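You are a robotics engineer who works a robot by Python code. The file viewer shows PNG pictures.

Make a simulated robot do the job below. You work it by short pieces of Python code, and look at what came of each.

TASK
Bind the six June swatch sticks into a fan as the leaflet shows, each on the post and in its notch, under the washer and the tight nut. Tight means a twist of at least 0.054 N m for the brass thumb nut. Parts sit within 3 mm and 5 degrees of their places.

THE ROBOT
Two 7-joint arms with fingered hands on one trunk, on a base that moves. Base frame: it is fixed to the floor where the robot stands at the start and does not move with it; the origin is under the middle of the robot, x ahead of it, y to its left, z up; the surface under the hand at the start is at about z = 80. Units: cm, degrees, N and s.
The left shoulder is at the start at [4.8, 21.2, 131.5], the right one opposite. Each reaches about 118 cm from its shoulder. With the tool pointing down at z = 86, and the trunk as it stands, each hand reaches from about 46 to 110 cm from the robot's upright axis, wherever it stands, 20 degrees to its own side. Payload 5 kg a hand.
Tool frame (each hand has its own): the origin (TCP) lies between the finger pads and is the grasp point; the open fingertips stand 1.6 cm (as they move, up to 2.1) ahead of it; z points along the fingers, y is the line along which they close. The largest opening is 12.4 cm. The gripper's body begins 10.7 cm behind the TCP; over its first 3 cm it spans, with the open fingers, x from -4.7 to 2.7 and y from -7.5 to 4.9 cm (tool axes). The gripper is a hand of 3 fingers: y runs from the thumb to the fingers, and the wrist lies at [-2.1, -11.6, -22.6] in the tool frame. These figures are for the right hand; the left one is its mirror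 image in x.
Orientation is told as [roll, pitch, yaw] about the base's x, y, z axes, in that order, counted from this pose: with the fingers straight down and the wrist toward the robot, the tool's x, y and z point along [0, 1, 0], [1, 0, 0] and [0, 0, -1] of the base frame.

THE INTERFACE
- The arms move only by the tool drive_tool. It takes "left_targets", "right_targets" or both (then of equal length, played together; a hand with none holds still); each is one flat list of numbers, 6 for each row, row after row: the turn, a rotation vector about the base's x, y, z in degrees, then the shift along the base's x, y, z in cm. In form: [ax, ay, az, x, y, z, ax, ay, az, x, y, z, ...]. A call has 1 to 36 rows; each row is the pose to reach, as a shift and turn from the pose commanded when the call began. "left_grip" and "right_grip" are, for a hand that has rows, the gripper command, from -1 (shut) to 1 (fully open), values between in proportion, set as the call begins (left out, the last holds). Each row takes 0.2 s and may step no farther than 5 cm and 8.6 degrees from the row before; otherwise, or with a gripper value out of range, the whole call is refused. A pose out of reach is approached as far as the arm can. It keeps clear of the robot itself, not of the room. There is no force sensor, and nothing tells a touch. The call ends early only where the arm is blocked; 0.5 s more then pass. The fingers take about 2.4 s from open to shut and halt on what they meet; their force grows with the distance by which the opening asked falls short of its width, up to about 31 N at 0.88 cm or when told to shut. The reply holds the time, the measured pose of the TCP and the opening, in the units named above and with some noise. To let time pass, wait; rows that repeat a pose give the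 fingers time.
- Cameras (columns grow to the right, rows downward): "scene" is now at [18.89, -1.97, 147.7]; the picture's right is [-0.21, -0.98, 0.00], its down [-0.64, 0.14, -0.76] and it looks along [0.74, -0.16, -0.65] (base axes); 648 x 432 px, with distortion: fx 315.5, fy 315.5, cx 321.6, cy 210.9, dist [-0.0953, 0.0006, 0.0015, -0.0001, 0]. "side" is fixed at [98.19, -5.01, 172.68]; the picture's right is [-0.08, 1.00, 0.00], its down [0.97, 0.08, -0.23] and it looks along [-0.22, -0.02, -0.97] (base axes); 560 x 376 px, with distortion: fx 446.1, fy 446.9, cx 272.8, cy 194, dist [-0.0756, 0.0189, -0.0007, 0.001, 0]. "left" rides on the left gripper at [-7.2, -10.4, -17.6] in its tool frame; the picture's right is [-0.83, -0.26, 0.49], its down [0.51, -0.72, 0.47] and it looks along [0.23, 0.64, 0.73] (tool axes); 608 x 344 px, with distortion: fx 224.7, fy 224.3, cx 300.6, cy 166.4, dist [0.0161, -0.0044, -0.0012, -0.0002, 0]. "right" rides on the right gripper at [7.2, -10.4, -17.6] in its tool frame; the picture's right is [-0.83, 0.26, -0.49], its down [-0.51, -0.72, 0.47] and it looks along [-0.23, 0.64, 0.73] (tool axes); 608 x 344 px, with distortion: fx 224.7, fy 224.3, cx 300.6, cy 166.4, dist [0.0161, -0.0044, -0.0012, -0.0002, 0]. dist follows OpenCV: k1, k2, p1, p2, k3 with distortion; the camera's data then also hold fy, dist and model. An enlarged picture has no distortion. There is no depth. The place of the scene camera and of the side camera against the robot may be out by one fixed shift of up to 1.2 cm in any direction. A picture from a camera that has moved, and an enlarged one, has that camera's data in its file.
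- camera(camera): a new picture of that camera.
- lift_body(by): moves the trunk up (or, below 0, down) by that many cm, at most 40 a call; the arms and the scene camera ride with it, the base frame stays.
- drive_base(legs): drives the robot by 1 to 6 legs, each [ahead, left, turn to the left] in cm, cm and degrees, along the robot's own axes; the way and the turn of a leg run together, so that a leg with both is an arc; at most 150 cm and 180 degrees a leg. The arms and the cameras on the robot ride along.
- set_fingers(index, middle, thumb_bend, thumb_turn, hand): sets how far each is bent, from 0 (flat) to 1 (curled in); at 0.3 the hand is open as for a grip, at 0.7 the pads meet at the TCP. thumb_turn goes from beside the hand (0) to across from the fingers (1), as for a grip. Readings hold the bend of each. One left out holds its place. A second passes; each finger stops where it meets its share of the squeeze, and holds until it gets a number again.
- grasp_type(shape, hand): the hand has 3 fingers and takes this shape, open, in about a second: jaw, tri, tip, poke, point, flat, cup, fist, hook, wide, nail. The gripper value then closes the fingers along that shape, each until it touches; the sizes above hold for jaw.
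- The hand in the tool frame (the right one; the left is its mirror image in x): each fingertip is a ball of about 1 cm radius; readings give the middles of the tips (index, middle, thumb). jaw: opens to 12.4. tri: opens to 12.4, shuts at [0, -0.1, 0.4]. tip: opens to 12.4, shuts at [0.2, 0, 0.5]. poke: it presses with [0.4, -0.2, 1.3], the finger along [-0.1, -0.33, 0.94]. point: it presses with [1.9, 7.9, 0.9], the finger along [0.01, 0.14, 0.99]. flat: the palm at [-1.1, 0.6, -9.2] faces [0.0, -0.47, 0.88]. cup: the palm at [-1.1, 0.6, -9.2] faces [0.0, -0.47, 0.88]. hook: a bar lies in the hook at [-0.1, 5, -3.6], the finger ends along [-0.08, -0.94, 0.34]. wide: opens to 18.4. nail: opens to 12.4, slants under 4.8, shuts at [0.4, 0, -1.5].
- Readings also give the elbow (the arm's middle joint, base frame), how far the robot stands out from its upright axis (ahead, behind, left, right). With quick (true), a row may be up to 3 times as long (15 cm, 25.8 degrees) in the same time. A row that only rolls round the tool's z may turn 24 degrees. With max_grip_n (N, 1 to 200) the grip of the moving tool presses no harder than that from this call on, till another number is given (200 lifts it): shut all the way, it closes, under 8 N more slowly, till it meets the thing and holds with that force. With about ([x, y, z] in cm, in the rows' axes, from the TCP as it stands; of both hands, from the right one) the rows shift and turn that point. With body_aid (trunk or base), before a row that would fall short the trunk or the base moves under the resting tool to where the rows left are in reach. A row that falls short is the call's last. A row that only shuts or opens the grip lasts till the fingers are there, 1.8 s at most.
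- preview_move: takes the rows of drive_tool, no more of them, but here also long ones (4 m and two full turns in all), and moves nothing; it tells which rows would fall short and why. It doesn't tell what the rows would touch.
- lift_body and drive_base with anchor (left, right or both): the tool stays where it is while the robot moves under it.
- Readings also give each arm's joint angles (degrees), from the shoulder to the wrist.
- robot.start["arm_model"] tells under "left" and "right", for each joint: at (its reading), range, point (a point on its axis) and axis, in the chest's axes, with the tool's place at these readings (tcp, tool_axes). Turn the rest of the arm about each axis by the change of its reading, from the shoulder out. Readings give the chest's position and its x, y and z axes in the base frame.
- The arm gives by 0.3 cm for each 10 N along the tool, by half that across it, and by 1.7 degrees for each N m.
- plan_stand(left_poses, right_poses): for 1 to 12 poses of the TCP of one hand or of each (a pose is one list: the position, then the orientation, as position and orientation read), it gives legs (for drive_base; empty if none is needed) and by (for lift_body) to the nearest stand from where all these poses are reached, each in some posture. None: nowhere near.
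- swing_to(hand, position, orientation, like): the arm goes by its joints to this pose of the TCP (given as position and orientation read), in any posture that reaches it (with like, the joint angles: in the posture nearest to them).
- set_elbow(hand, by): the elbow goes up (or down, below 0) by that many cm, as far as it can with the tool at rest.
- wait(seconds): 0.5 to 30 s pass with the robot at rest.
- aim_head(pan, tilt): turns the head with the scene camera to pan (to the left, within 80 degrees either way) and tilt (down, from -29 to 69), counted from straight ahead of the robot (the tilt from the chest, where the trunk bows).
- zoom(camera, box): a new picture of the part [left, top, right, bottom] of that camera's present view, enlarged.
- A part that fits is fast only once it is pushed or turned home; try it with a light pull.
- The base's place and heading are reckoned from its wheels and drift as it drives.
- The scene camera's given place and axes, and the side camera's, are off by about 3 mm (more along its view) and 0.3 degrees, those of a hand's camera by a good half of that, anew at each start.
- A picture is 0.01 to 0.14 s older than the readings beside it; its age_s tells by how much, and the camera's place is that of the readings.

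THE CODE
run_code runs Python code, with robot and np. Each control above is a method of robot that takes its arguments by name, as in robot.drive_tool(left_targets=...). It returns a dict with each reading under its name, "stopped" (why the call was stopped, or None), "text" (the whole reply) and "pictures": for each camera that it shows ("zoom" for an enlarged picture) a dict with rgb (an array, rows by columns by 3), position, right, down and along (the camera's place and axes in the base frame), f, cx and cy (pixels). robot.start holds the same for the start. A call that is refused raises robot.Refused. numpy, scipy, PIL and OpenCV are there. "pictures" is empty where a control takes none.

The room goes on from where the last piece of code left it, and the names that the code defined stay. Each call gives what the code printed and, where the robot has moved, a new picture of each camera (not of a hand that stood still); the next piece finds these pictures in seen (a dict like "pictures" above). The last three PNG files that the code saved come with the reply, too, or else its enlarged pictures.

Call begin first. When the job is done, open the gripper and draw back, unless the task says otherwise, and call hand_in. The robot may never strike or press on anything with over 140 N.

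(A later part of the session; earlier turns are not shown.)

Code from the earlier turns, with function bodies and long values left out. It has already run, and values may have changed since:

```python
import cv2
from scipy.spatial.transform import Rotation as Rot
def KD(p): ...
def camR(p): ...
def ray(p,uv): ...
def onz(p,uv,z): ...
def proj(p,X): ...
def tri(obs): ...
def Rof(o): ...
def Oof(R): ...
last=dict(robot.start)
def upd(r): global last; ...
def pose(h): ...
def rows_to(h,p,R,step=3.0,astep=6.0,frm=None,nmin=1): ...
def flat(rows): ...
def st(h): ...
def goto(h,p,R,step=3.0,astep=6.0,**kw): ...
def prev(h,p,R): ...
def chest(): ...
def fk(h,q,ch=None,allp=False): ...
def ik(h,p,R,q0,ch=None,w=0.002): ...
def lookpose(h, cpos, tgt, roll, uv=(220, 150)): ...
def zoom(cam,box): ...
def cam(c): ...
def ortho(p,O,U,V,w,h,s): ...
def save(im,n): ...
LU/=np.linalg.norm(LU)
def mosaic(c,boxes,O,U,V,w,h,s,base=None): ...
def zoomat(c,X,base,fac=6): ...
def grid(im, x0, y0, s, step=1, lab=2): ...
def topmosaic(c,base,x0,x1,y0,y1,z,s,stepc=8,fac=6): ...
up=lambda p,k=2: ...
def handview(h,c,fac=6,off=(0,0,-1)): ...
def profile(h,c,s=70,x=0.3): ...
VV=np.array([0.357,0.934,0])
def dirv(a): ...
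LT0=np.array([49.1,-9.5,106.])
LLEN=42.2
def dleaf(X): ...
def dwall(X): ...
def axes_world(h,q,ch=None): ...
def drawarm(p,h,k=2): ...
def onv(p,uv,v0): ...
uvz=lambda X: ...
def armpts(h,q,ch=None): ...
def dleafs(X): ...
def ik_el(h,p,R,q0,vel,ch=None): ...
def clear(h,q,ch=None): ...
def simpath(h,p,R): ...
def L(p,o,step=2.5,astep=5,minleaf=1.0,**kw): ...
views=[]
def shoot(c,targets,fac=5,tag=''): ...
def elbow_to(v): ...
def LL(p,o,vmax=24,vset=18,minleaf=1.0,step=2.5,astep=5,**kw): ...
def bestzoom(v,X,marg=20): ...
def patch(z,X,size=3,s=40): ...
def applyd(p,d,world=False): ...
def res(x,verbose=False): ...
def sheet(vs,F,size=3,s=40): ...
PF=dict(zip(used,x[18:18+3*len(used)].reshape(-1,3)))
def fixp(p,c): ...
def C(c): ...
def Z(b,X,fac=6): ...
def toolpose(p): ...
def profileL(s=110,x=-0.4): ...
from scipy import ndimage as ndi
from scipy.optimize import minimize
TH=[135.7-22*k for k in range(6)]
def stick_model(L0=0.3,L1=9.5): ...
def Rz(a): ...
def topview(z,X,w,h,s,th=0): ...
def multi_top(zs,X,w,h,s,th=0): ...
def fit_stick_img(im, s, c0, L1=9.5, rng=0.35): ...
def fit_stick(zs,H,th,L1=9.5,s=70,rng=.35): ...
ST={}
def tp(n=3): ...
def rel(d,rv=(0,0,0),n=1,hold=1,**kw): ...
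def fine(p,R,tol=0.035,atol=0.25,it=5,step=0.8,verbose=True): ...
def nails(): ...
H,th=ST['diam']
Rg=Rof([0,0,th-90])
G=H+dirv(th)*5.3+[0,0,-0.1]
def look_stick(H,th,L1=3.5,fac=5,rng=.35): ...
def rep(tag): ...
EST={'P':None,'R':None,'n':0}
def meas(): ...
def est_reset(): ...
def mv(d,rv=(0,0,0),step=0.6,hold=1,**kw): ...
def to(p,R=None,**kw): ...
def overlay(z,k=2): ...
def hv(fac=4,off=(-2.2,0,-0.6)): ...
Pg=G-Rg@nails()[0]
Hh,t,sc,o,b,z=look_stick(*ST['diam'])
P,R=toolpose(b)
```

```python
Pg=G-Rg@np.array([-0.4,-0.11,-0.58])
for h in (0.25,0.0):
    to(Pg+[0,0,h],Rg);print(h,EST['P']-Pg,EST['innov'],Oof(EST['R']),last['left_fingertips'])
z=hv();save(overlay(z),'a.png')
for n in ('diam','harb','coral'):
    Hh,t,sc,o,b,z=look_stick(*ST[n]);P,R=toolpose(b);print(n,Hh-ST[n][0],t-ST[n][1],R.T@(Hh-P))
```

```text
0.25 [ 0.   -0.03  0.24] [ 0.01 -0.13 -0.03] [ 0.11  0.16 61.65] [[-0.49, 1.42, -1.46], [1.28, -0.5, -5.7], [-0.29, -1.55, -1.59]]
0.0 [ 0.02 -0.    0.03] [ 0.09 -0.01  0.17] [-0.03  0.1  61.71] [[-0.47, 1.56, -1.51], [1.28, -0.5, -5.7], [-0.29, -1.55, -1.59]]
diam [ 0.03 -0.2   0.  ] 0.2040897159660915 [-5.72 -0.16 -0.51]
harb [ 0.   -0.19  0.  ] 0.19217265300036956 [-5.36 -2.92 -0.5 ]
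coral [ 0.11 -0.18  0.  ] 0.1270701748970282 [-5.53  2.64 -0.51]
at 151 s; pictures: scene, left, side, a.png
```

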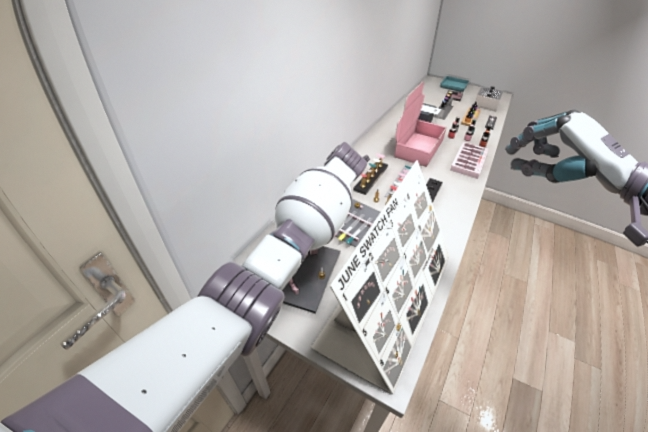

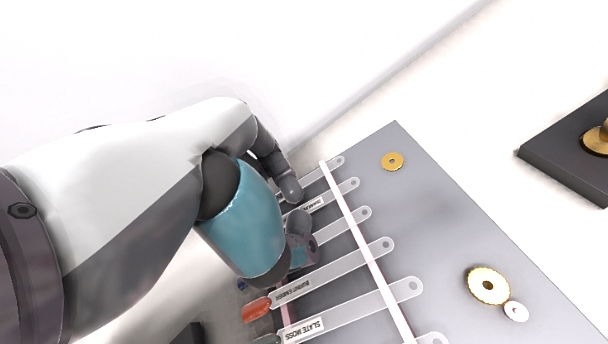

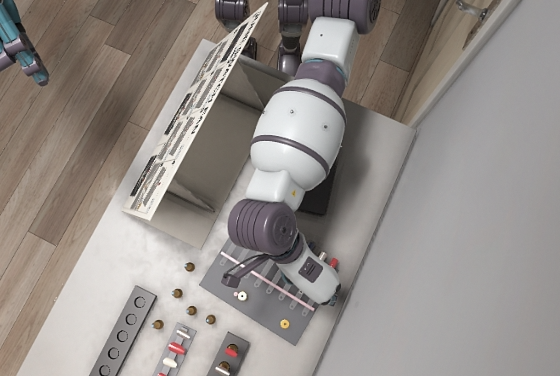

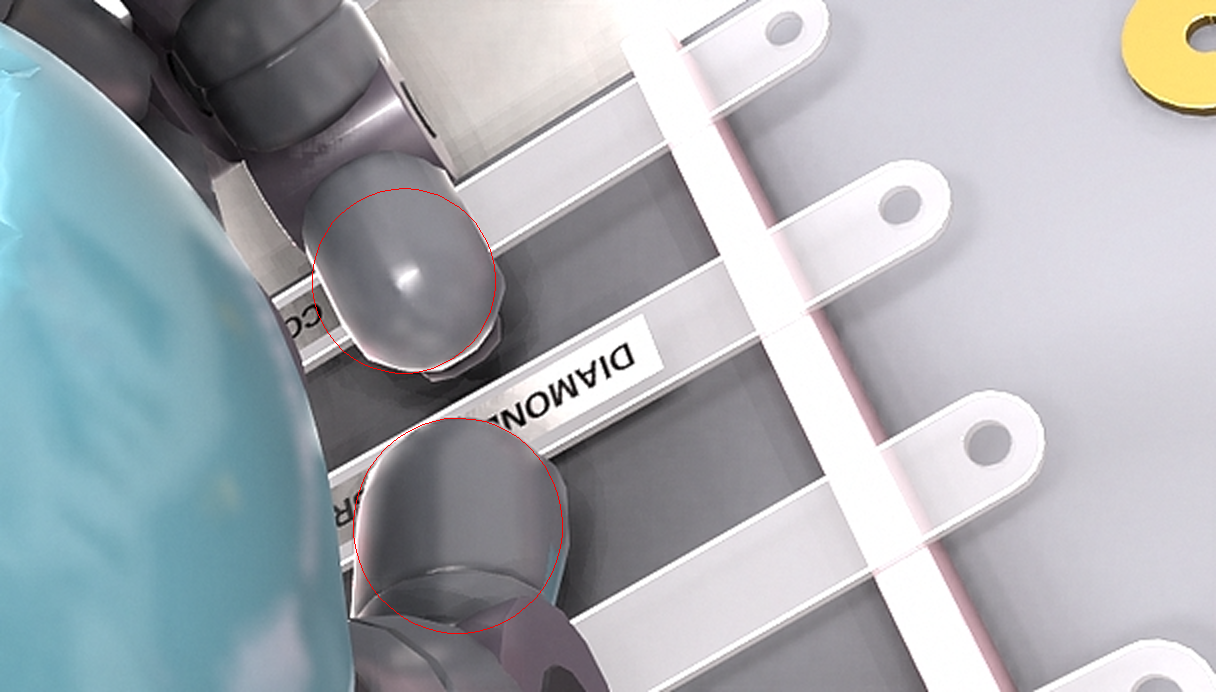

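```python
def circ_fit(z,X,circs,rng=0.35,s=100,arc=None,show=False):
    size=2*(max(r for r,_ in circs)+rng+0.25);im=patch(z,X,size,s);c=size*s/2
    g=cv2.GaussianBlur(im.astype(np.float32),(0,0),s*0.018);gx=cv2.Sobel(g,5,1,0);gy=cv2.Sobel(g,5,0,1)
    T=np.linspace(0,2*np.pi,48,endpoint=False) if arc is None else np.radians(np.linspace(arc[0],arc[1],40));cs,sn=np.cos(T),np.sin(T)
    def score(x):
        tot=0
        for r,w in circs:
            u=c+(x[0]+r*cs)*s;v=c-(x[1]+r*sn)*s
            d=np.array([ndi.map_coordinates(gx[...,k],[v,u],order=1)*cs-ndi.map_coordinates(gy[...,k],[v,u],order=1)*sn for k in range(3)])
            tot+=w*np.tanh(np.linalg.norm(d,axis=0)/80).mean()
        return -tot
    best=min((score([a,b]),a,b) for a in np.arange(-rng,rng+.01,.035) for b in np.arange(-rng,rng+.01,.035))
    r=minimize(score,best[1:],method='Nelder-Mead',options=dict(initial_simplex=np.array(best[1:])+np.array([[0,0],[.02,0],[0,.02]]),xatol=1e-3));x=r.x
    o=im.copy()
    for rr,w in circs:
        for a,b in zip(cs[::2],sn[::2]): cv2.circle(o,(int(round(c+(x[0]+rr*a)*s)),int(round(c-(x[1]+rr*b)*s))),1,(255,0,0),-1)
    return np.array(X)+[x[0],x[1],0],-r.fun,o
def tile(ims,h=None):
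    h=h or max(i.shape[0] for i in ims);return np.hstack([cv2.resize(i,(int(i.shape[1]*h/i.shape[0]),h)) for i in ims])
zz=fixp(bestzoom(views[0],PF['washer']),'side');WA,_,o1=circ_fit(zz,PF['washer'],[(0.875,1)])
zz=fixp(bestzoom(views[0],PF['nut']),'side');NU,_,o2=circ_fit(zz,PF['nut'],[(0.23,1)]);print(WA,NU)
def solve_shift(b,pairs,w0=0.1):
    # pairs: (true X, apparent X); returns camera shift
    A=np.eye(3)/w0**2;bb=np.zeros(3);o=b['position'];Ms=[]
    for X,Y in pairs:
        v=(Y-o)/np.linalg.norm(Y-o);M=np.eye(3)-np.outer(v,v);A+=M/0.015**2;bb+=M@(X-o)/0.015**2;Ms.append(M)
    d=np.linalg.solve(A,bb);return d,[round(float(np.linalg.norm(M@(X-o-d))),3) for M,(X,Y) in zip(Ms,pairs)],np.sqrt(np.diag(np.linalg.inv(A)))
def inview(b,X,m=12):
    uv=proj(b,X)[0];H,W=b['rgb'].shape[:2];return m<uv[0]<W-m and m<uv[1]<H-m and (b['c']!='left' or uv[0]>322)
def loc_tray(names,extra=True,verbose=True):
    b=C('left');pairs=[];ims=[]
    for n in names:
        H,th=ST[n]
        if not inview(b,H): continue
        Hh,t,sc,o=fit_stick([Z(b,H+dirv(th)*1.2,6)],H,th,2.6);pairs.append((H,Hh));ims.append(o[:,:300])
    if extra:
        for X,cs in((WA,[(0.875,1),(0.23,.5)]),(NU,[(0.23,1)])):
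            if inview(b,X): Y,sc,o=circ_fit(Z(b,X,6),X,cs);pairs.append((X,Y));ims.append(o)
    d,rs,sd=solve_shift(b,pairs);P,R=toolpose(b)
    if verbose: print('  shift',d,rs,sd)
    save(tile(ims,168),'loc.png');return P+d,R
P,R=loc_tray(['coral','diam','harb','ember','slate','quartz']);print(P-Pg,R.T@(G-P))
```

```text
[103.52  -2.19  80.75] [ 98.64 -11.11  81.8 ]
  shift [-0.01  0.25 -0.11] [0.082, 0.01, 0.023, 0.024, 0.027, 0.016, 0.01] [0.01 0.01 0.02]
[0.02 0.09 0.07] [-0.43 -0.2  -0.51]
at 151 s; pictures: loc.png
```

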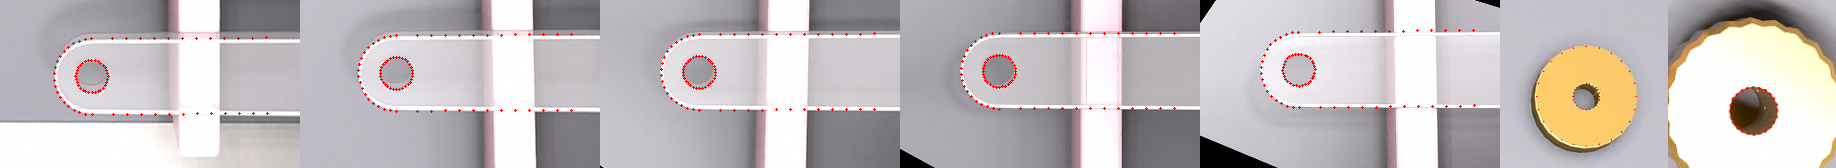

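```python
EST['P']=P;EST['n']=5
to(Pg)
P,R=loc_tray(['diam','harb','ember','slate']);print(P-Pg,R.T@(G-P))
r=upd(robot.drive_tool(left_targets=[0]*6,left_grip=-1,max_grip_n=5));upd(robot.wait(seconds=1.0));print(last['left_width'],last['left_fingertips'])
a=overlay(hv())
mv([0,0,0.8],step=0.4);mv([0,0,0.8]);print(last['left_width'],last['left_fingertips'])
save(np.vstack([a,overlay(hv())]),'a.png')
```

```text
shift [ 0.02  0.08 -0.07] [0.018, 0.011, 0.014, 0.011, 0.02, 0.011] [0.01 0.01 0.03]
[ 0.03 -0.03  0.05] [-0.35 -0.1  -0.53]
0.47 [[-0.58, 1.29, -1.43], [1.31, -0.43, -6.77], [-0.19, -1.34, -1.56]]
0.45 [[-0.58, 1.29, -1.43], [1.31, -0.43, -6.77], [-0.19, -1.34, -1.56]]
at 156 s; pictures: scene, left, side, loc.png, a.png
```

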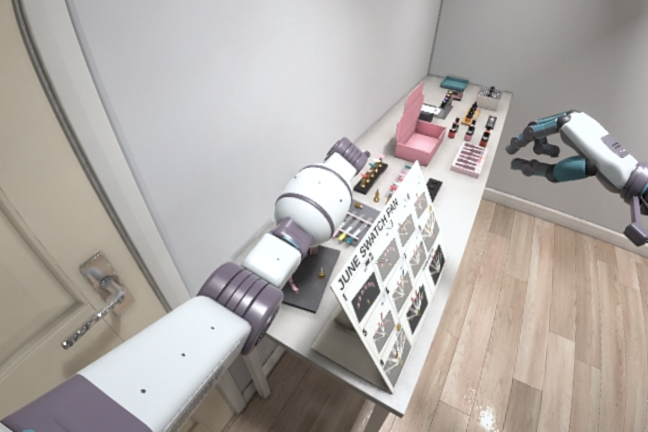

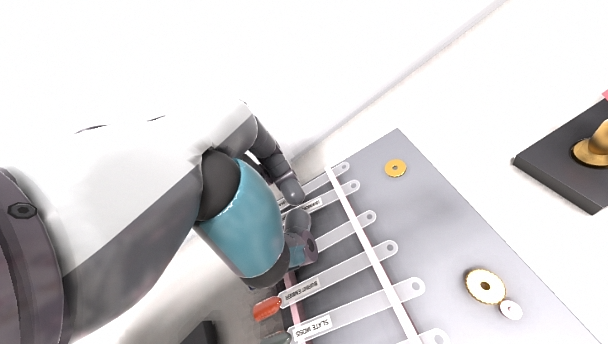

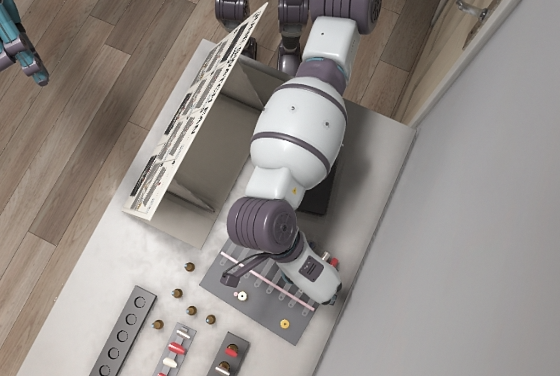

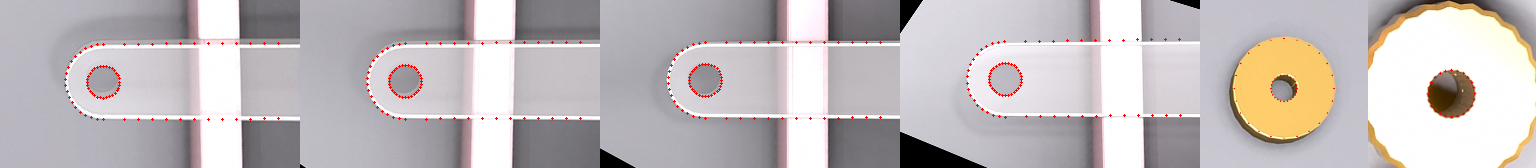

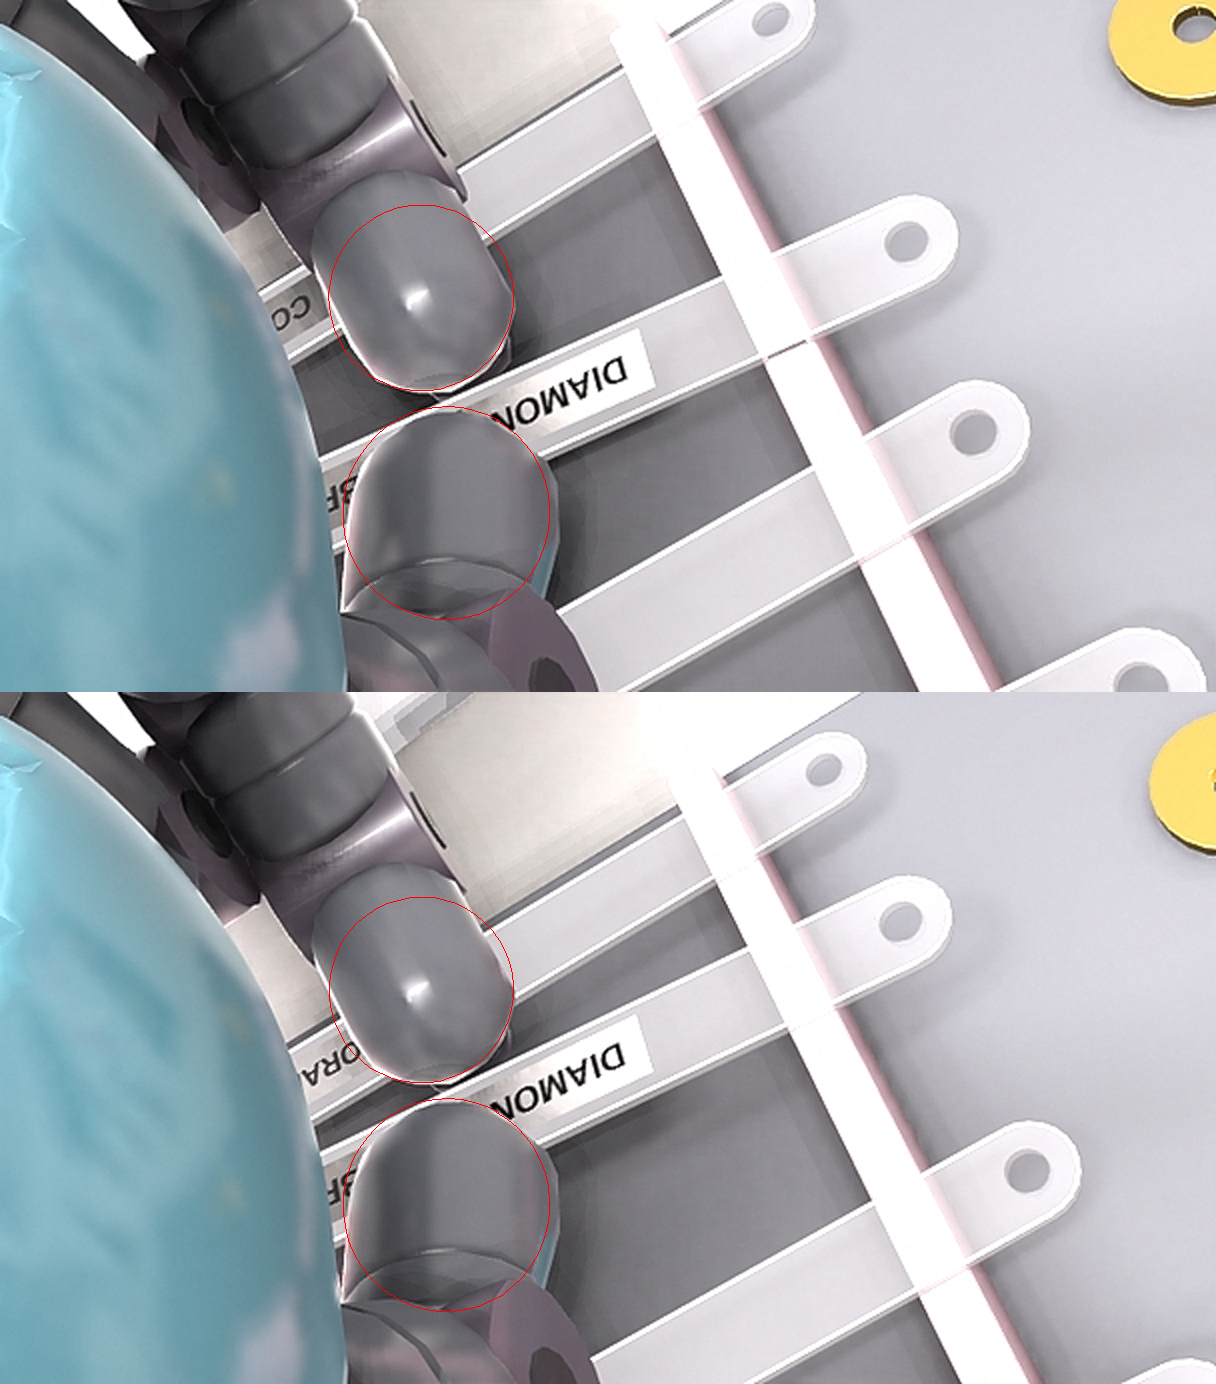

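```python
mv([0,0,5],step=1)
LL([82,0,90],[0,0,35],step=2,astep=4)
LL([70,3,89],[0,0,20],step=2,astep=4)
upd(robot.wait(seconds=0.5))
bl,bs,bc=C('left'),C('side'),C('scene');P,R=toolpose(bl);Hg=P+R@[-5.7,-0.5,-0.5]
zl,zs_,zc=Z(bl,Hg+R[:,0]*2,5),Z(bs,Hg+R[:,0]*5),Z(bc,Hg+R[:,0]*5)
save(up(zl),'a.png');save(np.hstack([zs_['rgb'],zc['rgb'][:zs_['rgb'].shape[0]]]),'b.png')
```

```text
left [81.99, -0.0, 90.01] [-0.2, 0.2, 35.0] w 0.45 q [54.5, 12.4, -27.0, 93.3, -5.4, -99.4, 55.0] elb [35.84, 14.7, 94.61] stopped None t 159.8
   clear (6.4, 9.5, 6.8, array([28.3, 26.6, 94.5])) chest [4.53, -15.15, 131.94]
   elbow -2.6 [29.08 19.99 92.25]
   elbow -1.9 [23.13 19.75 89.4 ]
left [69.91, 2.92, 88.92] [-0.3, -0.1, 19.9] w 0.44 q [37.8, 14.5, -17.5, 114.8, -3.0, -97.9, 36.8] elb [23.8, 17.05, 88.04] stopped None t 164.6
   clear (4.8, 11.6, 9.0, array([16.4, 24.5, 88.1])) chest [4.43, -15.06, 132.0]
at 165 s; pictures: scene, left, side, a.png, b.png
```

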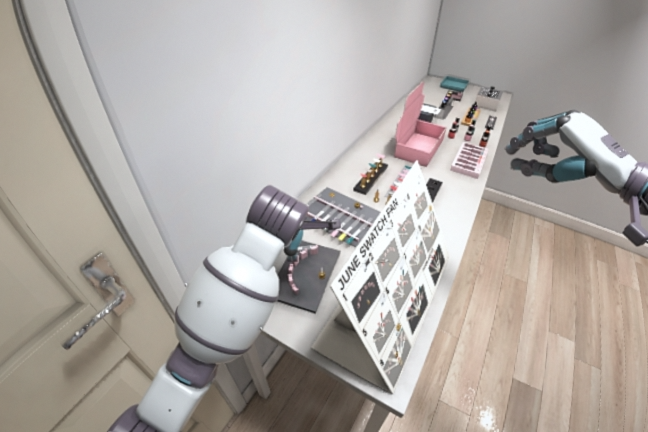

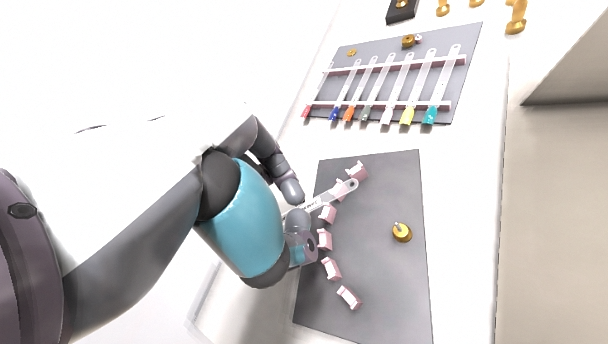

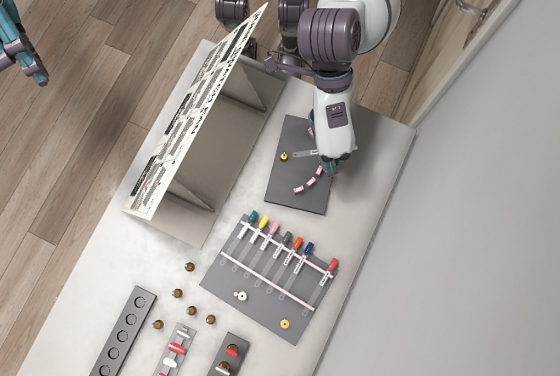

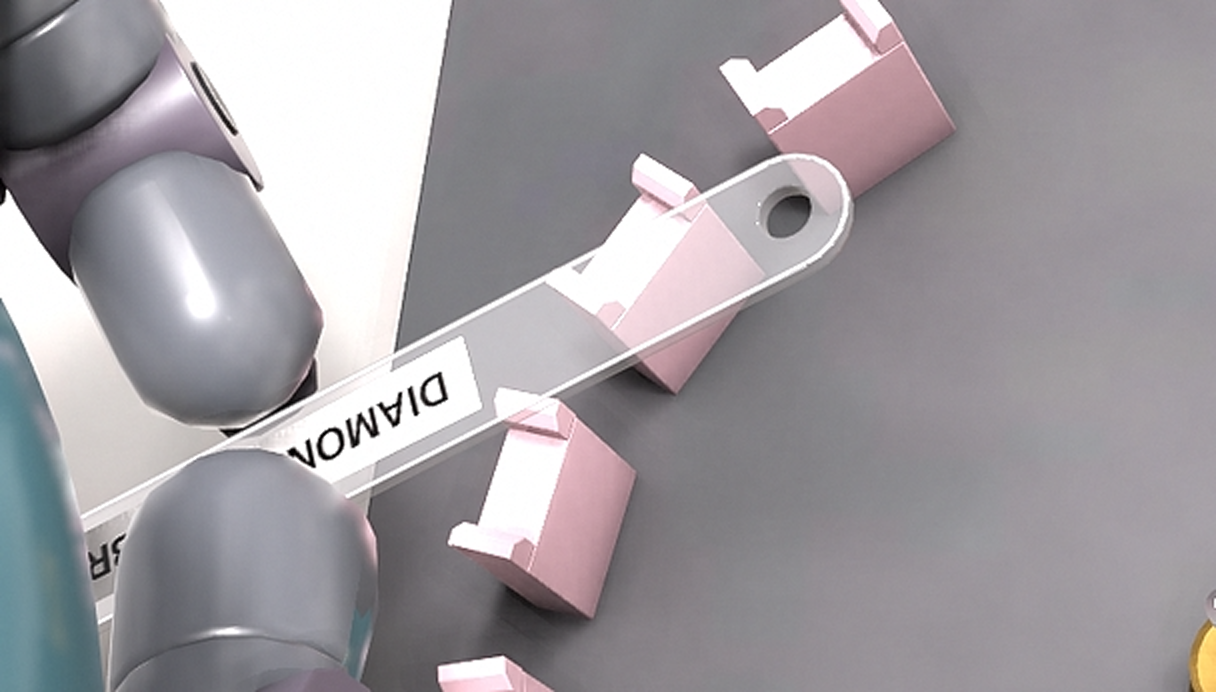

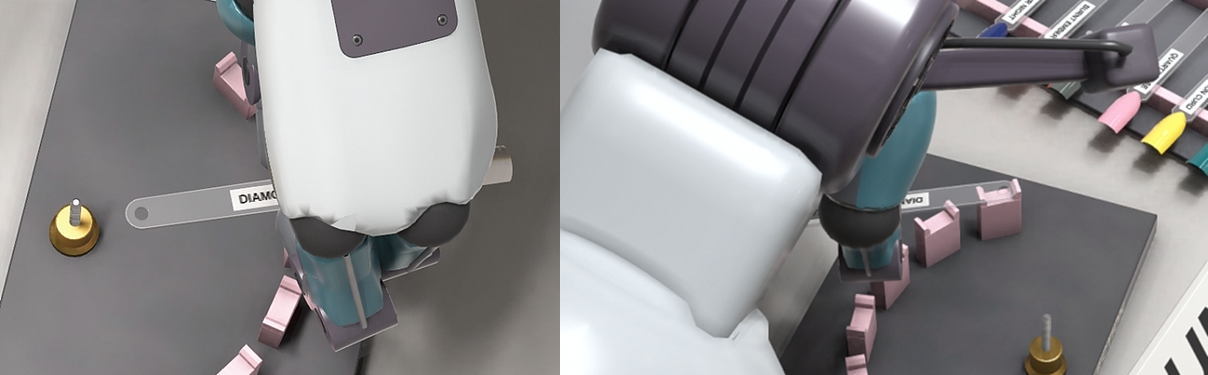

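```python
POST=PF['post'].copy()
zz=fixp(bestzoom(views[0],POST),'side');Y,sc,o=circ_fit(zz,POST,[(0.115,1)],rng=.15);print(Y,POST);POST=Y
def shifted(p,d):
    q=dict(p);q['position']=p['position']+d;return q
def post_fit(z,X=None,rng=.3):
    X=POST if X is None else X
    s=100;size=1.2;im=patch(z,X,size,s);g=im.astype(np.float32).min(2)
    yy,xx=np.mgrid[-20:21,-20:21];rr=np.hypot(xx,yy)/s
    k=(rr<0.10)/(rr<0.10).sum()-((rr>0.125)&(rr<0.17))/((rr>0.125)&(rr<0.17)).sum()
    f=cv2.filter2D(g,-1,k.astype(np.float32));c=60;n=int(rng*s);sub=f[c-n:c+n+1,c-n:c+n+1]
    j,i=np.unravel_index(sub.argmax(),sub.shape);o=im.copy();cv2.circle(o,(c-n+i,c-n+j),18,(255,0,0),1)
    return np.array(X)+[(i-n)/s,-(j-n)/s,0],float(sub.max()),o
def measure_held(Ht,tht,second='side',anchor=True,rng=.35,iters=2,L1=3.2):
    # Ht: hole guess in tool frame; tht: stick direction in tool frame (unit vector)
    bl,bs=C('left'),C(second);P,R=toolpose(bl);H=P+R@Ht;D=R@tht;ims=[]
    zl=Z(bl,H+D*1.0,6);zs=Z(bs,H+D*1.0,6);d=np.zeros(3)
    if anchor:
        Y,sc,o=post_fit(Z(bl,POST,6));ims.append(o);d,_,_=solve_shift(bl,[(POST,Y)]);zl=shifted(zl,d);P=P+d;H=H+d
    for it in range(iters):
        th=np.degrees(np.arctan2(D[1],D[0]));fits=[fit_stick([z],H,th,L1,rng=rng if it==0 else .1) for z in(zl,zs)]
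        H,rs=tri([(z,proj(z,f[0])[0]) for z,f in zip((zl,zs),fits)])
        ns=[np.cross(f[0]-z['position'],dirv(f[1])) for z,f in zip((zl,zs),fits)];D=np.cross(*ns);D/=np.linalg.norm(D);D*=np.sign(D@dirv(th))
    save(tile([f[3][:,:380] for f in fits]+ims,250),'fit.png')
    print('  hole-post',H-POST,'res',rs.round(3),'dir',round(np.degrees(np.arctan2(D[1],D[0])),1),'pitch',round(np.degrees(np.arcsin(D[2])),1),'shift',d,'tool',R.T@(H-P),R.T@D)
    return dict(H=H,D=D,P=P,R=R,Ht=R.T@(H-P),Dt=R.T@D,res=rs[0])
Hh,rs=tri([(zl,(786/2,212/2)),(zs_,(141,213))]);print(Hh,rs,R.T@(Hh-P))
m=measure_held(R.T@(Hh-P),np.array([0.998,0.06,0]))
```

```text
[69.16 -4.71 84.93] [69.17 -4.71 84.93]
[71.18 -2.64 90.26] [0.09 0.09] [-5.53 -0.69 -1.29]
  hole-post [1.98 2.16 5.25] res [0.01 0.01] dir 104.5 pitch -6.0 shift [-0.1   0.14 -0.02] tool [-5.6  -0.65 -1.22] [0.99 0.09 0.1 ]
at 165 s; pictures: fit.png
```

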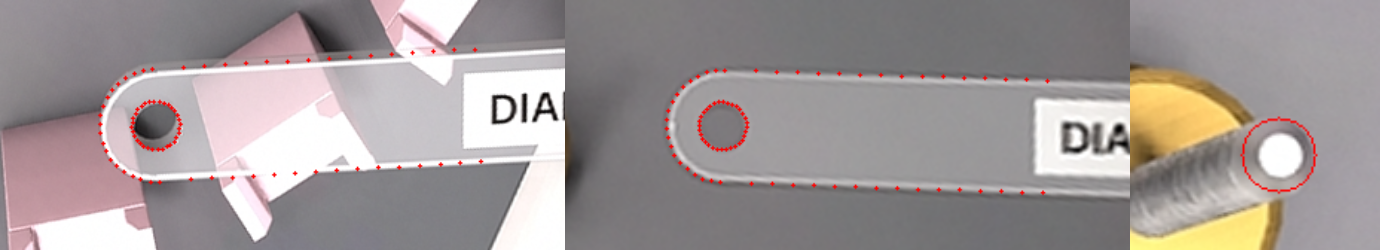

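```python
bs,bc,br=C('side'),C('scene'),C('right');LT1=LT0+LU*LLEN
zA=[Z(bs,LT0),Z(bc,LT0),Z(bs,LT1),Z(bc,LT1)]
ims=[]
for z,X in zip(zA,[LT0,LT0,LT1,LT1]):
    uv=proj(z,X)[0];im=z['rgb'].copy();cv2.drawMarker(im,tuple(int(a) for a in uv),(255,0,0),cv2.MARKER_CROSS,10);pad=np.zeros((440,650,3),np.uint8);pad[:im.shape[0],:im.shape[1]]=im;ims.append(pad)
save(np.vstack([np.hstack(ims[:2]),np.hstack(ims[2:])]),'a.png')
```

```text
at 165 s; pictures: a.png
```

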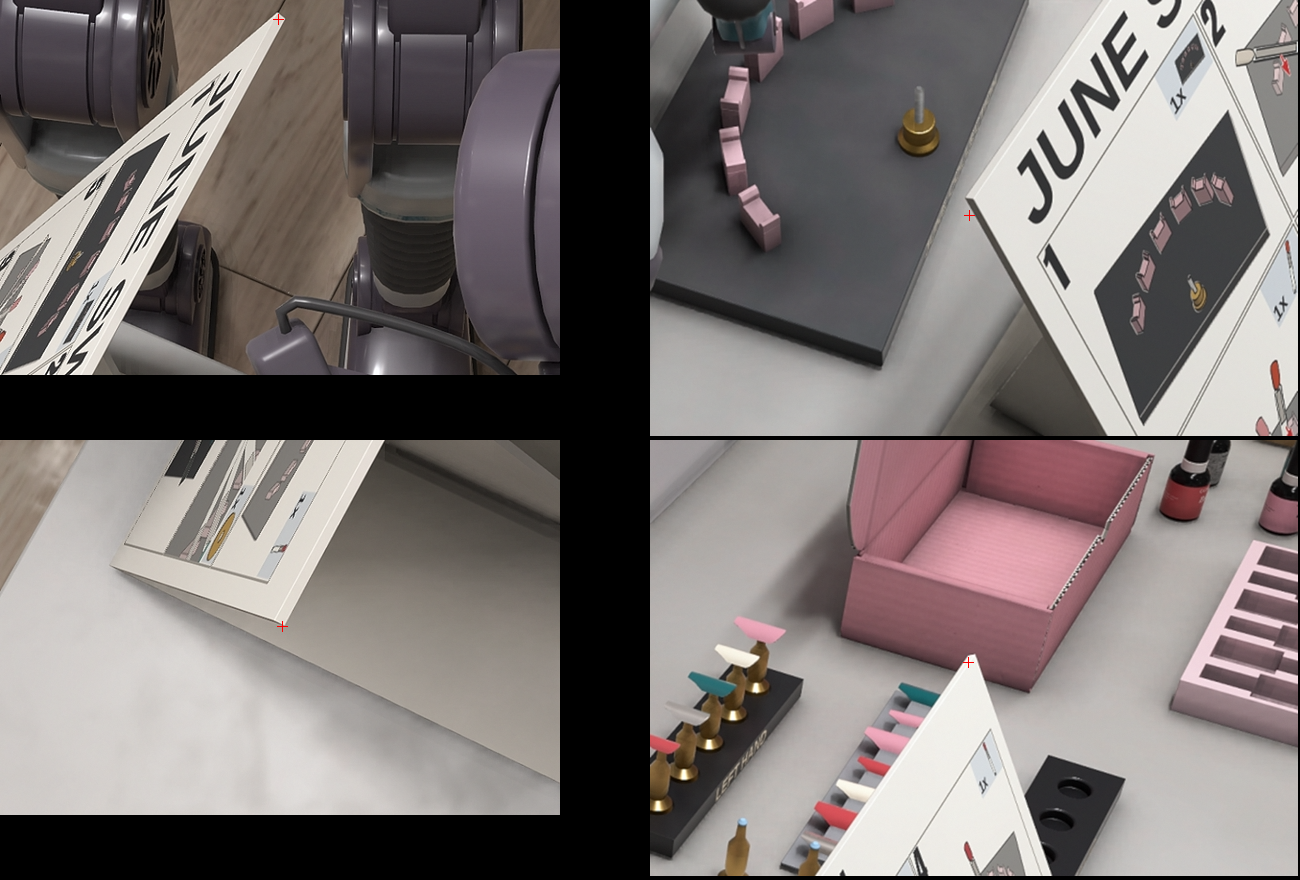

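```python
a,ra=tri([(zA[0],(285,18)),(zA[1],(967-650,200))]);b_,rb_=tri([(zA[2],(283,624-440)),(zA[3],(969-650,657-440))]);print(a,ra,uvz(a),b_,rb_,uvz(b_))
LT0=a;LLEN=np.linalg.norm(b_-a);LU=(b_-a)/LLEN
ZSH=82.75
def hand_for(m,th,pitch,roll,H):
    # stick frame in tool: x=Dt, z ~ -tool z ; roll>0 lifts the thumb side
    x=m['Dt'];y=np.cross([0,0,-1.],x);y/=np.linalg.norm(y);St=np.array([x,y,np.cross(x,y)]).T
    Sw=Rz(th)@Rot.from_euler('y',-pitch,degrees=True).as_matrix()@Rot.from_euler('x',roll,degrees=True).as_matrix()
    R=Sw@St.T;return np.array(H)-R@m['Ht'],R
q=np.array(last['left_joint angles'])
for pitch in (-2,-5):
  for roll in (0,8,11,14):
    out=[]
    for zz_ in (85.4,83.3):
        p,R=hand_for(m,TH[0],pitch,roll,np.r_[POST[:2],zz_]);q,e=ik_el('left',p,R,q,19);out.append((q[5].round(),round(e,2),clear('left',q)[0]))
    print(pitch,roll,Oof(R),out)
```

```text
[ 49.31  -9.33 106.35] [0.05 0.05] [ 49.38   8.88 106.35] [ 88.49 -24.53 106.25] [0.03 0.03] [ 91.41   8.68 106.25]
-2 0 [ 3.78 -0.35 51.01] [(np.float64(-113.0), np.float64(0.0), -1.8), (np.float64(-112.0), np.float64(0.0), -1.8)]
-2 8 [ 4.5   7.61 50.77] [(np.float64(-113.0), np.float64(0.01), 0.3), (np.float64(-113.0), np.float64(0.01), 0.1)]
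-2 11 [ 4.77 10.6  50.71] [(np.float64(-113.0), np.float64(0.01), 0.4), (np.float64(-113.0), np.float64(0.01), 1.2)]
-2 14 [ 5.04 13.58 50.66] [(np.float64(-113.0), np.float64(0.01), -0.3), (np.float64(-113.0), np.float64(0.01), 1.4)]
-5 0 [ 0.79 -0.07 51.02] [(np.float64(-112.0), np.float64(0.0), -1.5), (np.float64(-109.0), np.float64(0.0), -1.6)]
-5 8 [ 1.49  7.87 50.37] [(np.float64(-113.0), np.float64(0.01), 0.8), (np.float64(-112.0), np.float64(0.0), 0.6)]
-5 11 [ 1.73 10.84 50.15] [(np.float64(-113.0), np.float64(0.01), 1.8), (np.float64(-113.0), np.float64(0.0), 1.8)]
-5 14 [ 1.96 13.82 49.93] [(np.float64(-113.0), np.float64(0.01), 1.4), (np.float64(-113.0), np.float64(0.01), 3.0)]
at 165 s; pictures: none, as the robot has not moved
```

```python
r=upd(robot.lift_body(by=5.5,anchor='left'));st('left');print(last['chest position'],last['chest axes'],last['trunk travel left (down, up)'],last['robot x, y, heading'])
q=np.array(last['left_joint angles'])
for pitch in (-2,-5):
  for roll in (8,11,14):
    out=[]
    for zz_ in (85.4,83.3):
        p,R=hand_for(m,TH[0],pitch,roll,np.r_[POST[:2],zz_]);q,e=ik_el('left',p,R,q,19);out.append((float(q[5].round()),float(round(e,2)),clear('left',q)[0]))
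    print(pitch,roll,Oof(R),out)
for n in ['coral','ember']:
    H,th=ST[n];q,e=ik_el('left',H+dirv(th)*5.7-[0,0,.7],Rof([0,0,63]),q,21);print(n,q.round(),e,clear('left',q))
```

```text
left [69.9, 2.98, 88.95] [-0.1, 0.1, 19.8] w 0.44 q [27.9, 14.6, -19.2, 105.5, -3.1, -89.4, 38.8] elb [20.51, 17.16, 93.8] stopped None t 166.7
[0.8, -15.13, 137.35] [[0.9871, -0.0003, -0.1598], [0.0003, 1.0, 0.0001], [0.1598, -0.0002, 0.9871]] [-55.4, 0.9] [1.49, -14.97, 0.1]
-2 8 [ 4.5   7.61 50.77] [(-109.0, 0.0, 1.0), (-107.0, 0.0, 0.2)]
-2 11 [ 4.77 10.6  50.71] [(-110.0, 0.0, 2.2), (-108.0, 0.0, 1.4)]
-2 14 [ 5.04 13.58 50.66] [(-111.0, 0.0, 2.7), (-109.0, 0.0, 2.7)]
-5 8 [ 1.49  7.87 50.37] [(-107.0, 0.0, 1.3), (-104.0, 0.0, 0.6)]
-5 11 [ 1.73 10.84 50.15] [(-107.0, 0.0, 2.5), (-105.0, 0.0, 1.8)]
-5 14 [ 1.96 13.82 49.93] [(-108.0, 0.0, 3.4), (-106.0, 0.0, 3.1)]
coral [ 74.  -6. -17.   9. -26. -65.  86.] 0.5248881204950808 (6.5, 10.0, 23.2, array([ 44. ,  17.1, 119.8]))
ember [ 73.   2. -75.  30.  27. -78. 100.] 0.00108639703958608 (4.1, 14.2, 20.7, array([ 41.7,  20.7, 117. ]))
at 167 s; pictures: scene, right, side
```

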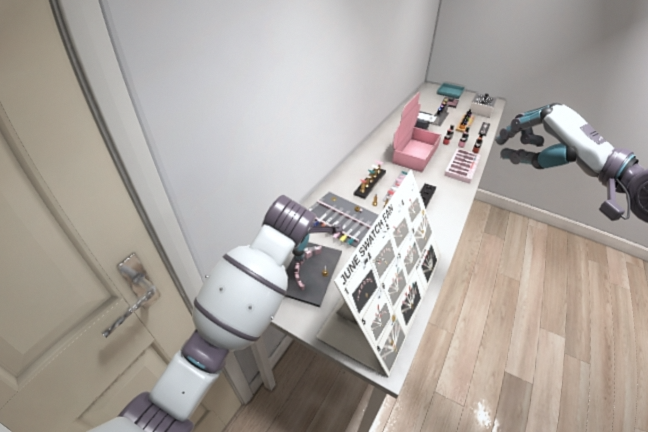

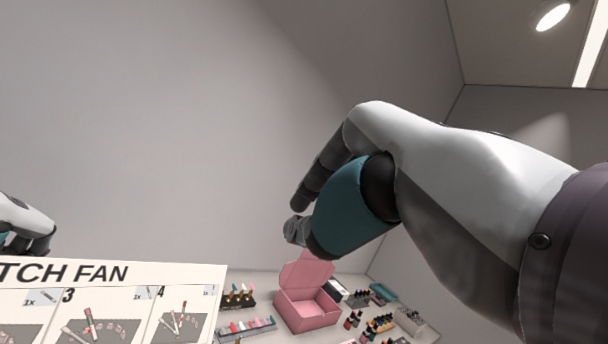

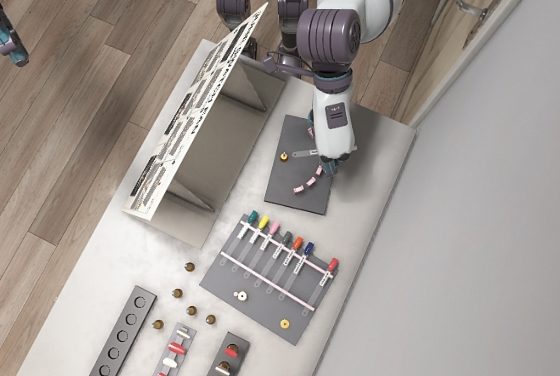

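```python
def finger_pts():
    i,_,t=np.array(last['left_fingertips']);pts=[]
    T=np.linspace(0,2*np.pi,20,endpoint=False)
    def cyl(c,r,hw): return [c+[x,r*np.cos(a),r*np.sin(a)] for x in np.linspace(-hw,hw,5) for a in T]
    def ball(c,r): return [c+r*np.array([np.cos(a)*np.cos(e),np.sin(a)*np.cos(e),np.sin(e)]) for a in T for e in (0,.4,.8,1.2,1.55)]
    ji=i+[-0.1,1.98,-0.33];jt=t+[0,-3.1,-0.6]
    pts+=cyl(ji,0.98,1.15)+cyl(jt,1.25,1.35)+ball(i,1.05)+ball(t,1.1)+ball((i+ji)/2,0.9)+ball((t+jt)/2,1.0)+ball(ji+[0,.9,-1.3],0.95)
    pts+=[i+[x,y,1.08] for x in(-.6,0,.6) for y in(-.8,-.3,.3)]+[t+[x,y,1.28] for x in(-.6,0,.6) for y in(.6,0,-.45)]
    return np.array(pts)
def boxd(X,c,hs): 
    d=np.abs(X-c)-hs;return np.linalg.norm(np.maximum(d,0),axis=1)+np.minimum(d.max(1),0)
def fclear(p,R,placed):
    X=p+finger_pts()@R.T-np.r_[POST[:2],0];out=[]
    for k,th in enumerate(TH):
        Y=X@Rz(th);top=ZSH+.2*k+.45;out.append(boxd(Y,np.array([8,0,(81.2+top)/2]),np.array([.42,.97,(top-81.2)/2])).min())
    s=[boxd(X@Rz(TH[k]),np.array([6,0,ZSH+.2*k+.1]),np.array([6.6,.55,.1])).min() for k in range(placed)]
    return np.round(out,2),np.round(s,2)
for pitch in (-1,-4):
  for h in (0.4,0.7,1.0,1.3):
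    p,R=hand_for(m,TH[0],pitch,11,np.r_[POST[:2],ZSH+.2+h]);print(pitch,h,'at notch',round(h+8*np.sin(np.radians(pitch)),2),fclear(p,R,0))
p,R=hand_for(m,TH[0],-2,11,POST+[0,0,2.0])
LL(p+VV*2.5,R,step=1.5,astep=3)
LL(p,R,step=1,astep=3)
upd(robot.wait(seconds=0.5))
m=measure_held(m['Ht'],m['Dt'])
```

```text
-1 0.4 at notch 0.26 (array([1.53, 0.26, 0.24, 1.45, 3.95, 6.43]), array([], dtype=float64))
-1 0.7 at notch 0.56 (array([1.6 , 0.26, 0.3 , 1.56, 4.  , 6.43]), array([], dtype=float64))
-1 1.0 at notch 0.86 (array([1.71, 0.26, 0.38, 1.72, 4.08, 6.43]), array([], dtype=float64))
-1 1.3 at notch 1.16 (array([1.84, 0.39, 0.52, 1.91, 4.11, 6.44]), array([], dtype=float64))
-4 0.4 at notch -0.16 (array([1.48, 0.29, 0.11, 1.37, 3.97, 6.44]), array([], dtype=float64))
-4 0.7 at notch 0.14 (array([1.54, 0.29, 0.24, 1.48, 4.  , 6.44]), array([], dtype=float64))
-4 1.0 at notch 0.44 (array([1.6 , 0.29, 0.31, 1.6 , 4.06, 6.44]), array([], dtype=float64))
-4 1.3 at notch 0.74 (array([1.71, 0.29, 0.39, 1.77, 4.1 , 6.44]), array([], dtype=float64))
left [65.98, 1.78, 86.15] [4.9, 10.2, 50.8] w 0.45 q [31.0, 9.9, -22.0, 99.0, -10.4, -110.3, 63.0] elb [23.37, 12.73, 94.15] stopped None t 169.8
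   clear (3.7, 15.5, 10.6, array([17.3, 20.6, 94.5])) chest [0.57, -15.02, 137.42]
left [65.09, -0.92, 85.98] [5.1, 10.8, 50.7] w 0.45 q [30.6, 8.0, -23.1, 99.4, -11.5, -111.5, 63.9] elb [23.16, 11.39, 94.07] stopped None t 170.8
   clear (1.9, 17.2, 12.5, array([17.6, 18.9, 94.1])) chest [0.57, -15.04, 137.42]
  hole-post [0.21 0.09 1.73] res [0. 0.] dir 138.7 pitch -0.9 shift [-0.    0.14  0.05] tool [-5.66 -0.29 -1.05] [0.99 0.04 0.1 ]
at 171 s; pictures: scene, left, side, fit.png
```

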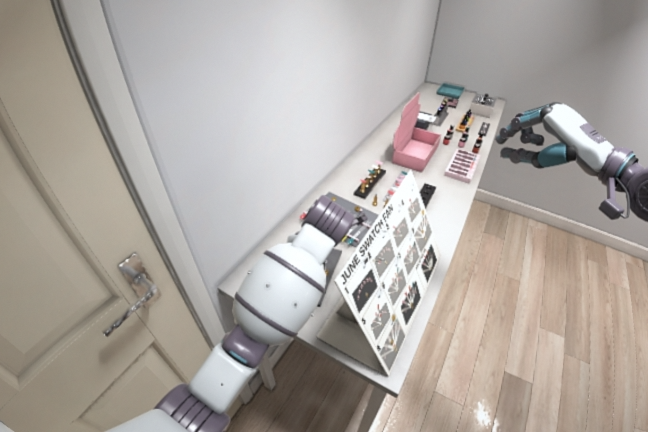

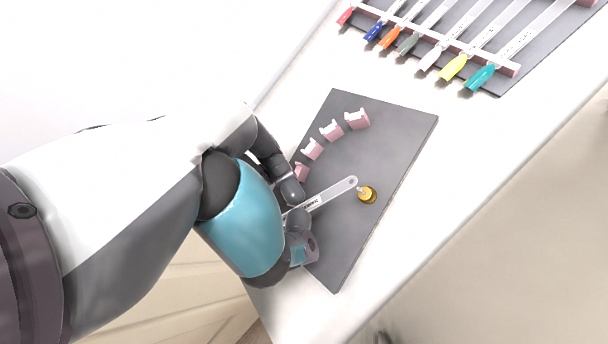

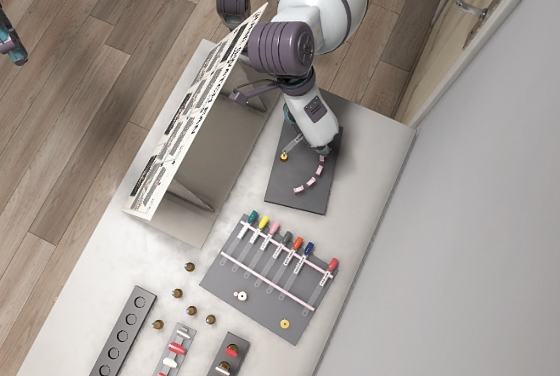

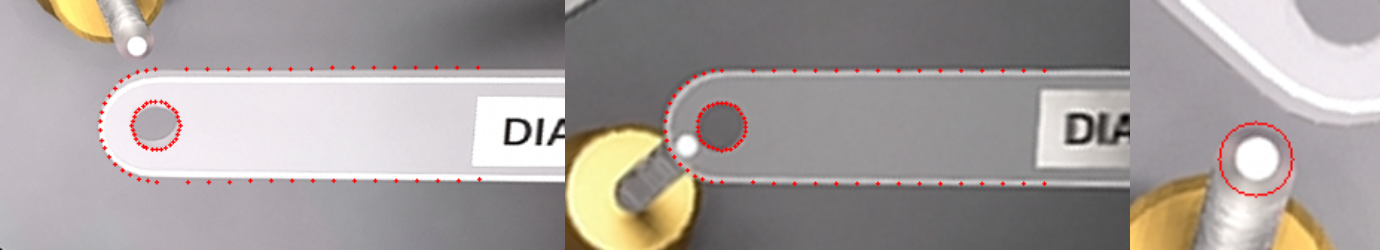

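```python
def move_hole(m,Htgt,th=None,dpitch=0,step=0.5):
    d=np.array(Htgt)-m['H'];rv=np.zeros(3)
    if th is not None: rv[2]=th-np.degrees(np.arctan2(m['D'][1],m['D'][0]))
    if dpitch: rv+=np.cross(m['D'],[0,0,1.])*dpitch
    ab=m['H']-m['P'];d2=d+ab-Rot.from_rotvec(rv,degrees=True).apply(ab)
    n=int(max(1,np.ceil(np.linalg.norm(d2)/step),np.ceil(np.linalg.norm(rv)/2)));r=rel(d2,rv,n,hold=2);return r
yd=dirv(TH[0]-90)
move_hole(m,POST+yd*0.03+[0,0,0.9],TH[0]);m=measure_held(m['Ht'],m['Dt'])
move_hole(m,POST+yd*0.03+[0,0,0.5]);m=measure_held(m['Ht'],m['Dt'])
print(last['left_joint angles'],clear('left',last['left_joint angles']))
```

```text
hole-post [0.08 0.08 1.39] res [0.07 0.07] dir 135.6 pitch -1.5 shift [-0.11  0.21  0.06] tool [-5.75 -0.55 -1.46] [0.99 0.04 0.1 ]
  hole-post [ 0.   -0.06  0.14] res [0.01 0.01] dir 135.7 pitch -2.1 shift [-0.02  0.21  0.08] tool [-5.64 -0.34 -1.21] [0.99 0.04 0.11]
[29.8, 9.3, -24.0, 98.9, -9.9, -108.3, 63.1] (2.3, 16.4, 12.0, array([16.6, 19.7, 94. ]))
at 173 s; pictures: scene, left, side, fit.png
```

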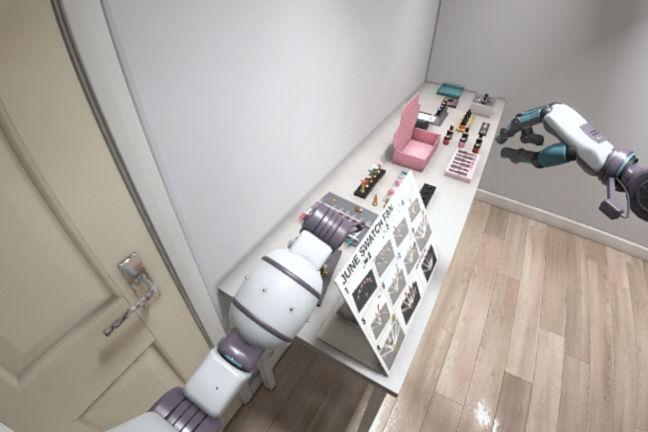

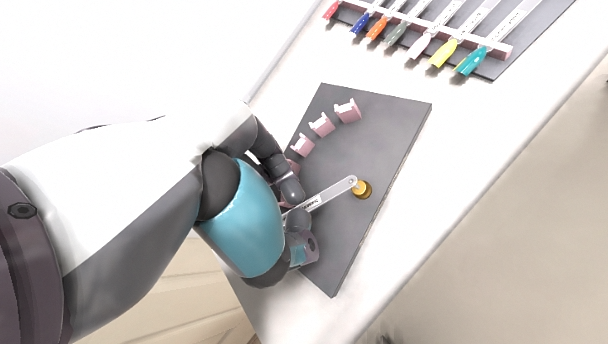

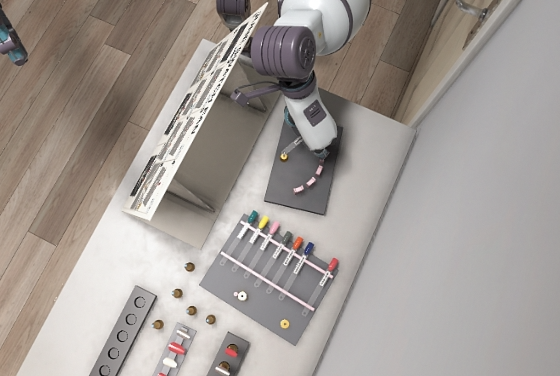

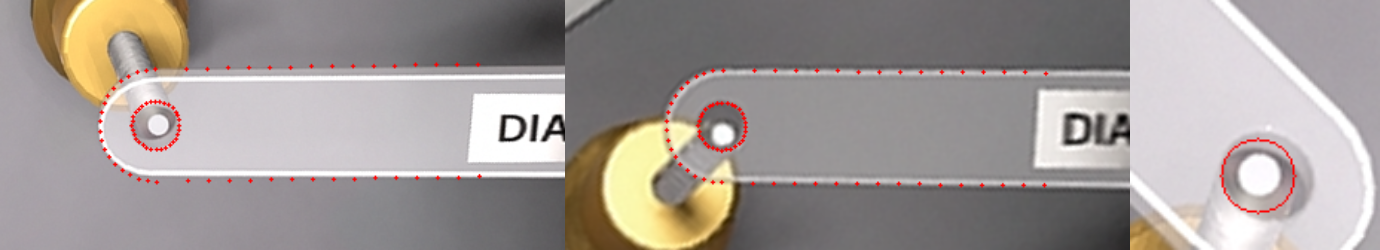

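```python
def pair(X,w=3.6,h=2.4,s=110,th=0,cams=('left','side')):
    out=[]
    for c in cams:
        b=C(c);out.append(topview(Z(b,X,6),X,w,h,s,th)[0])
    return np.hstack(out)
ims=[]
rel([0.02,0.06,-0.02],hold=2);ims.append(pair(POST+dirv(TH[0])*.8,th=TH[0]))
for i in range(2):
    rel([0,0,-0.3],n=3,hold=1);ims.append(pair(POST+dirv(TH[0])*.8-[0,0,.3*i+.15],th=TH[0]))
save(np.vstack(ims),'a.png');print(last['left_position'],last['left_fingertips'])
```

```text
[64.96, -0.73, 83.73] [[-0.58, 1.29, -1.43], [1.31, -0.31, -6.85], [-0.27, -1.43, -1.65]]
at 176 s; pictures: scene, left, side, a.png
```

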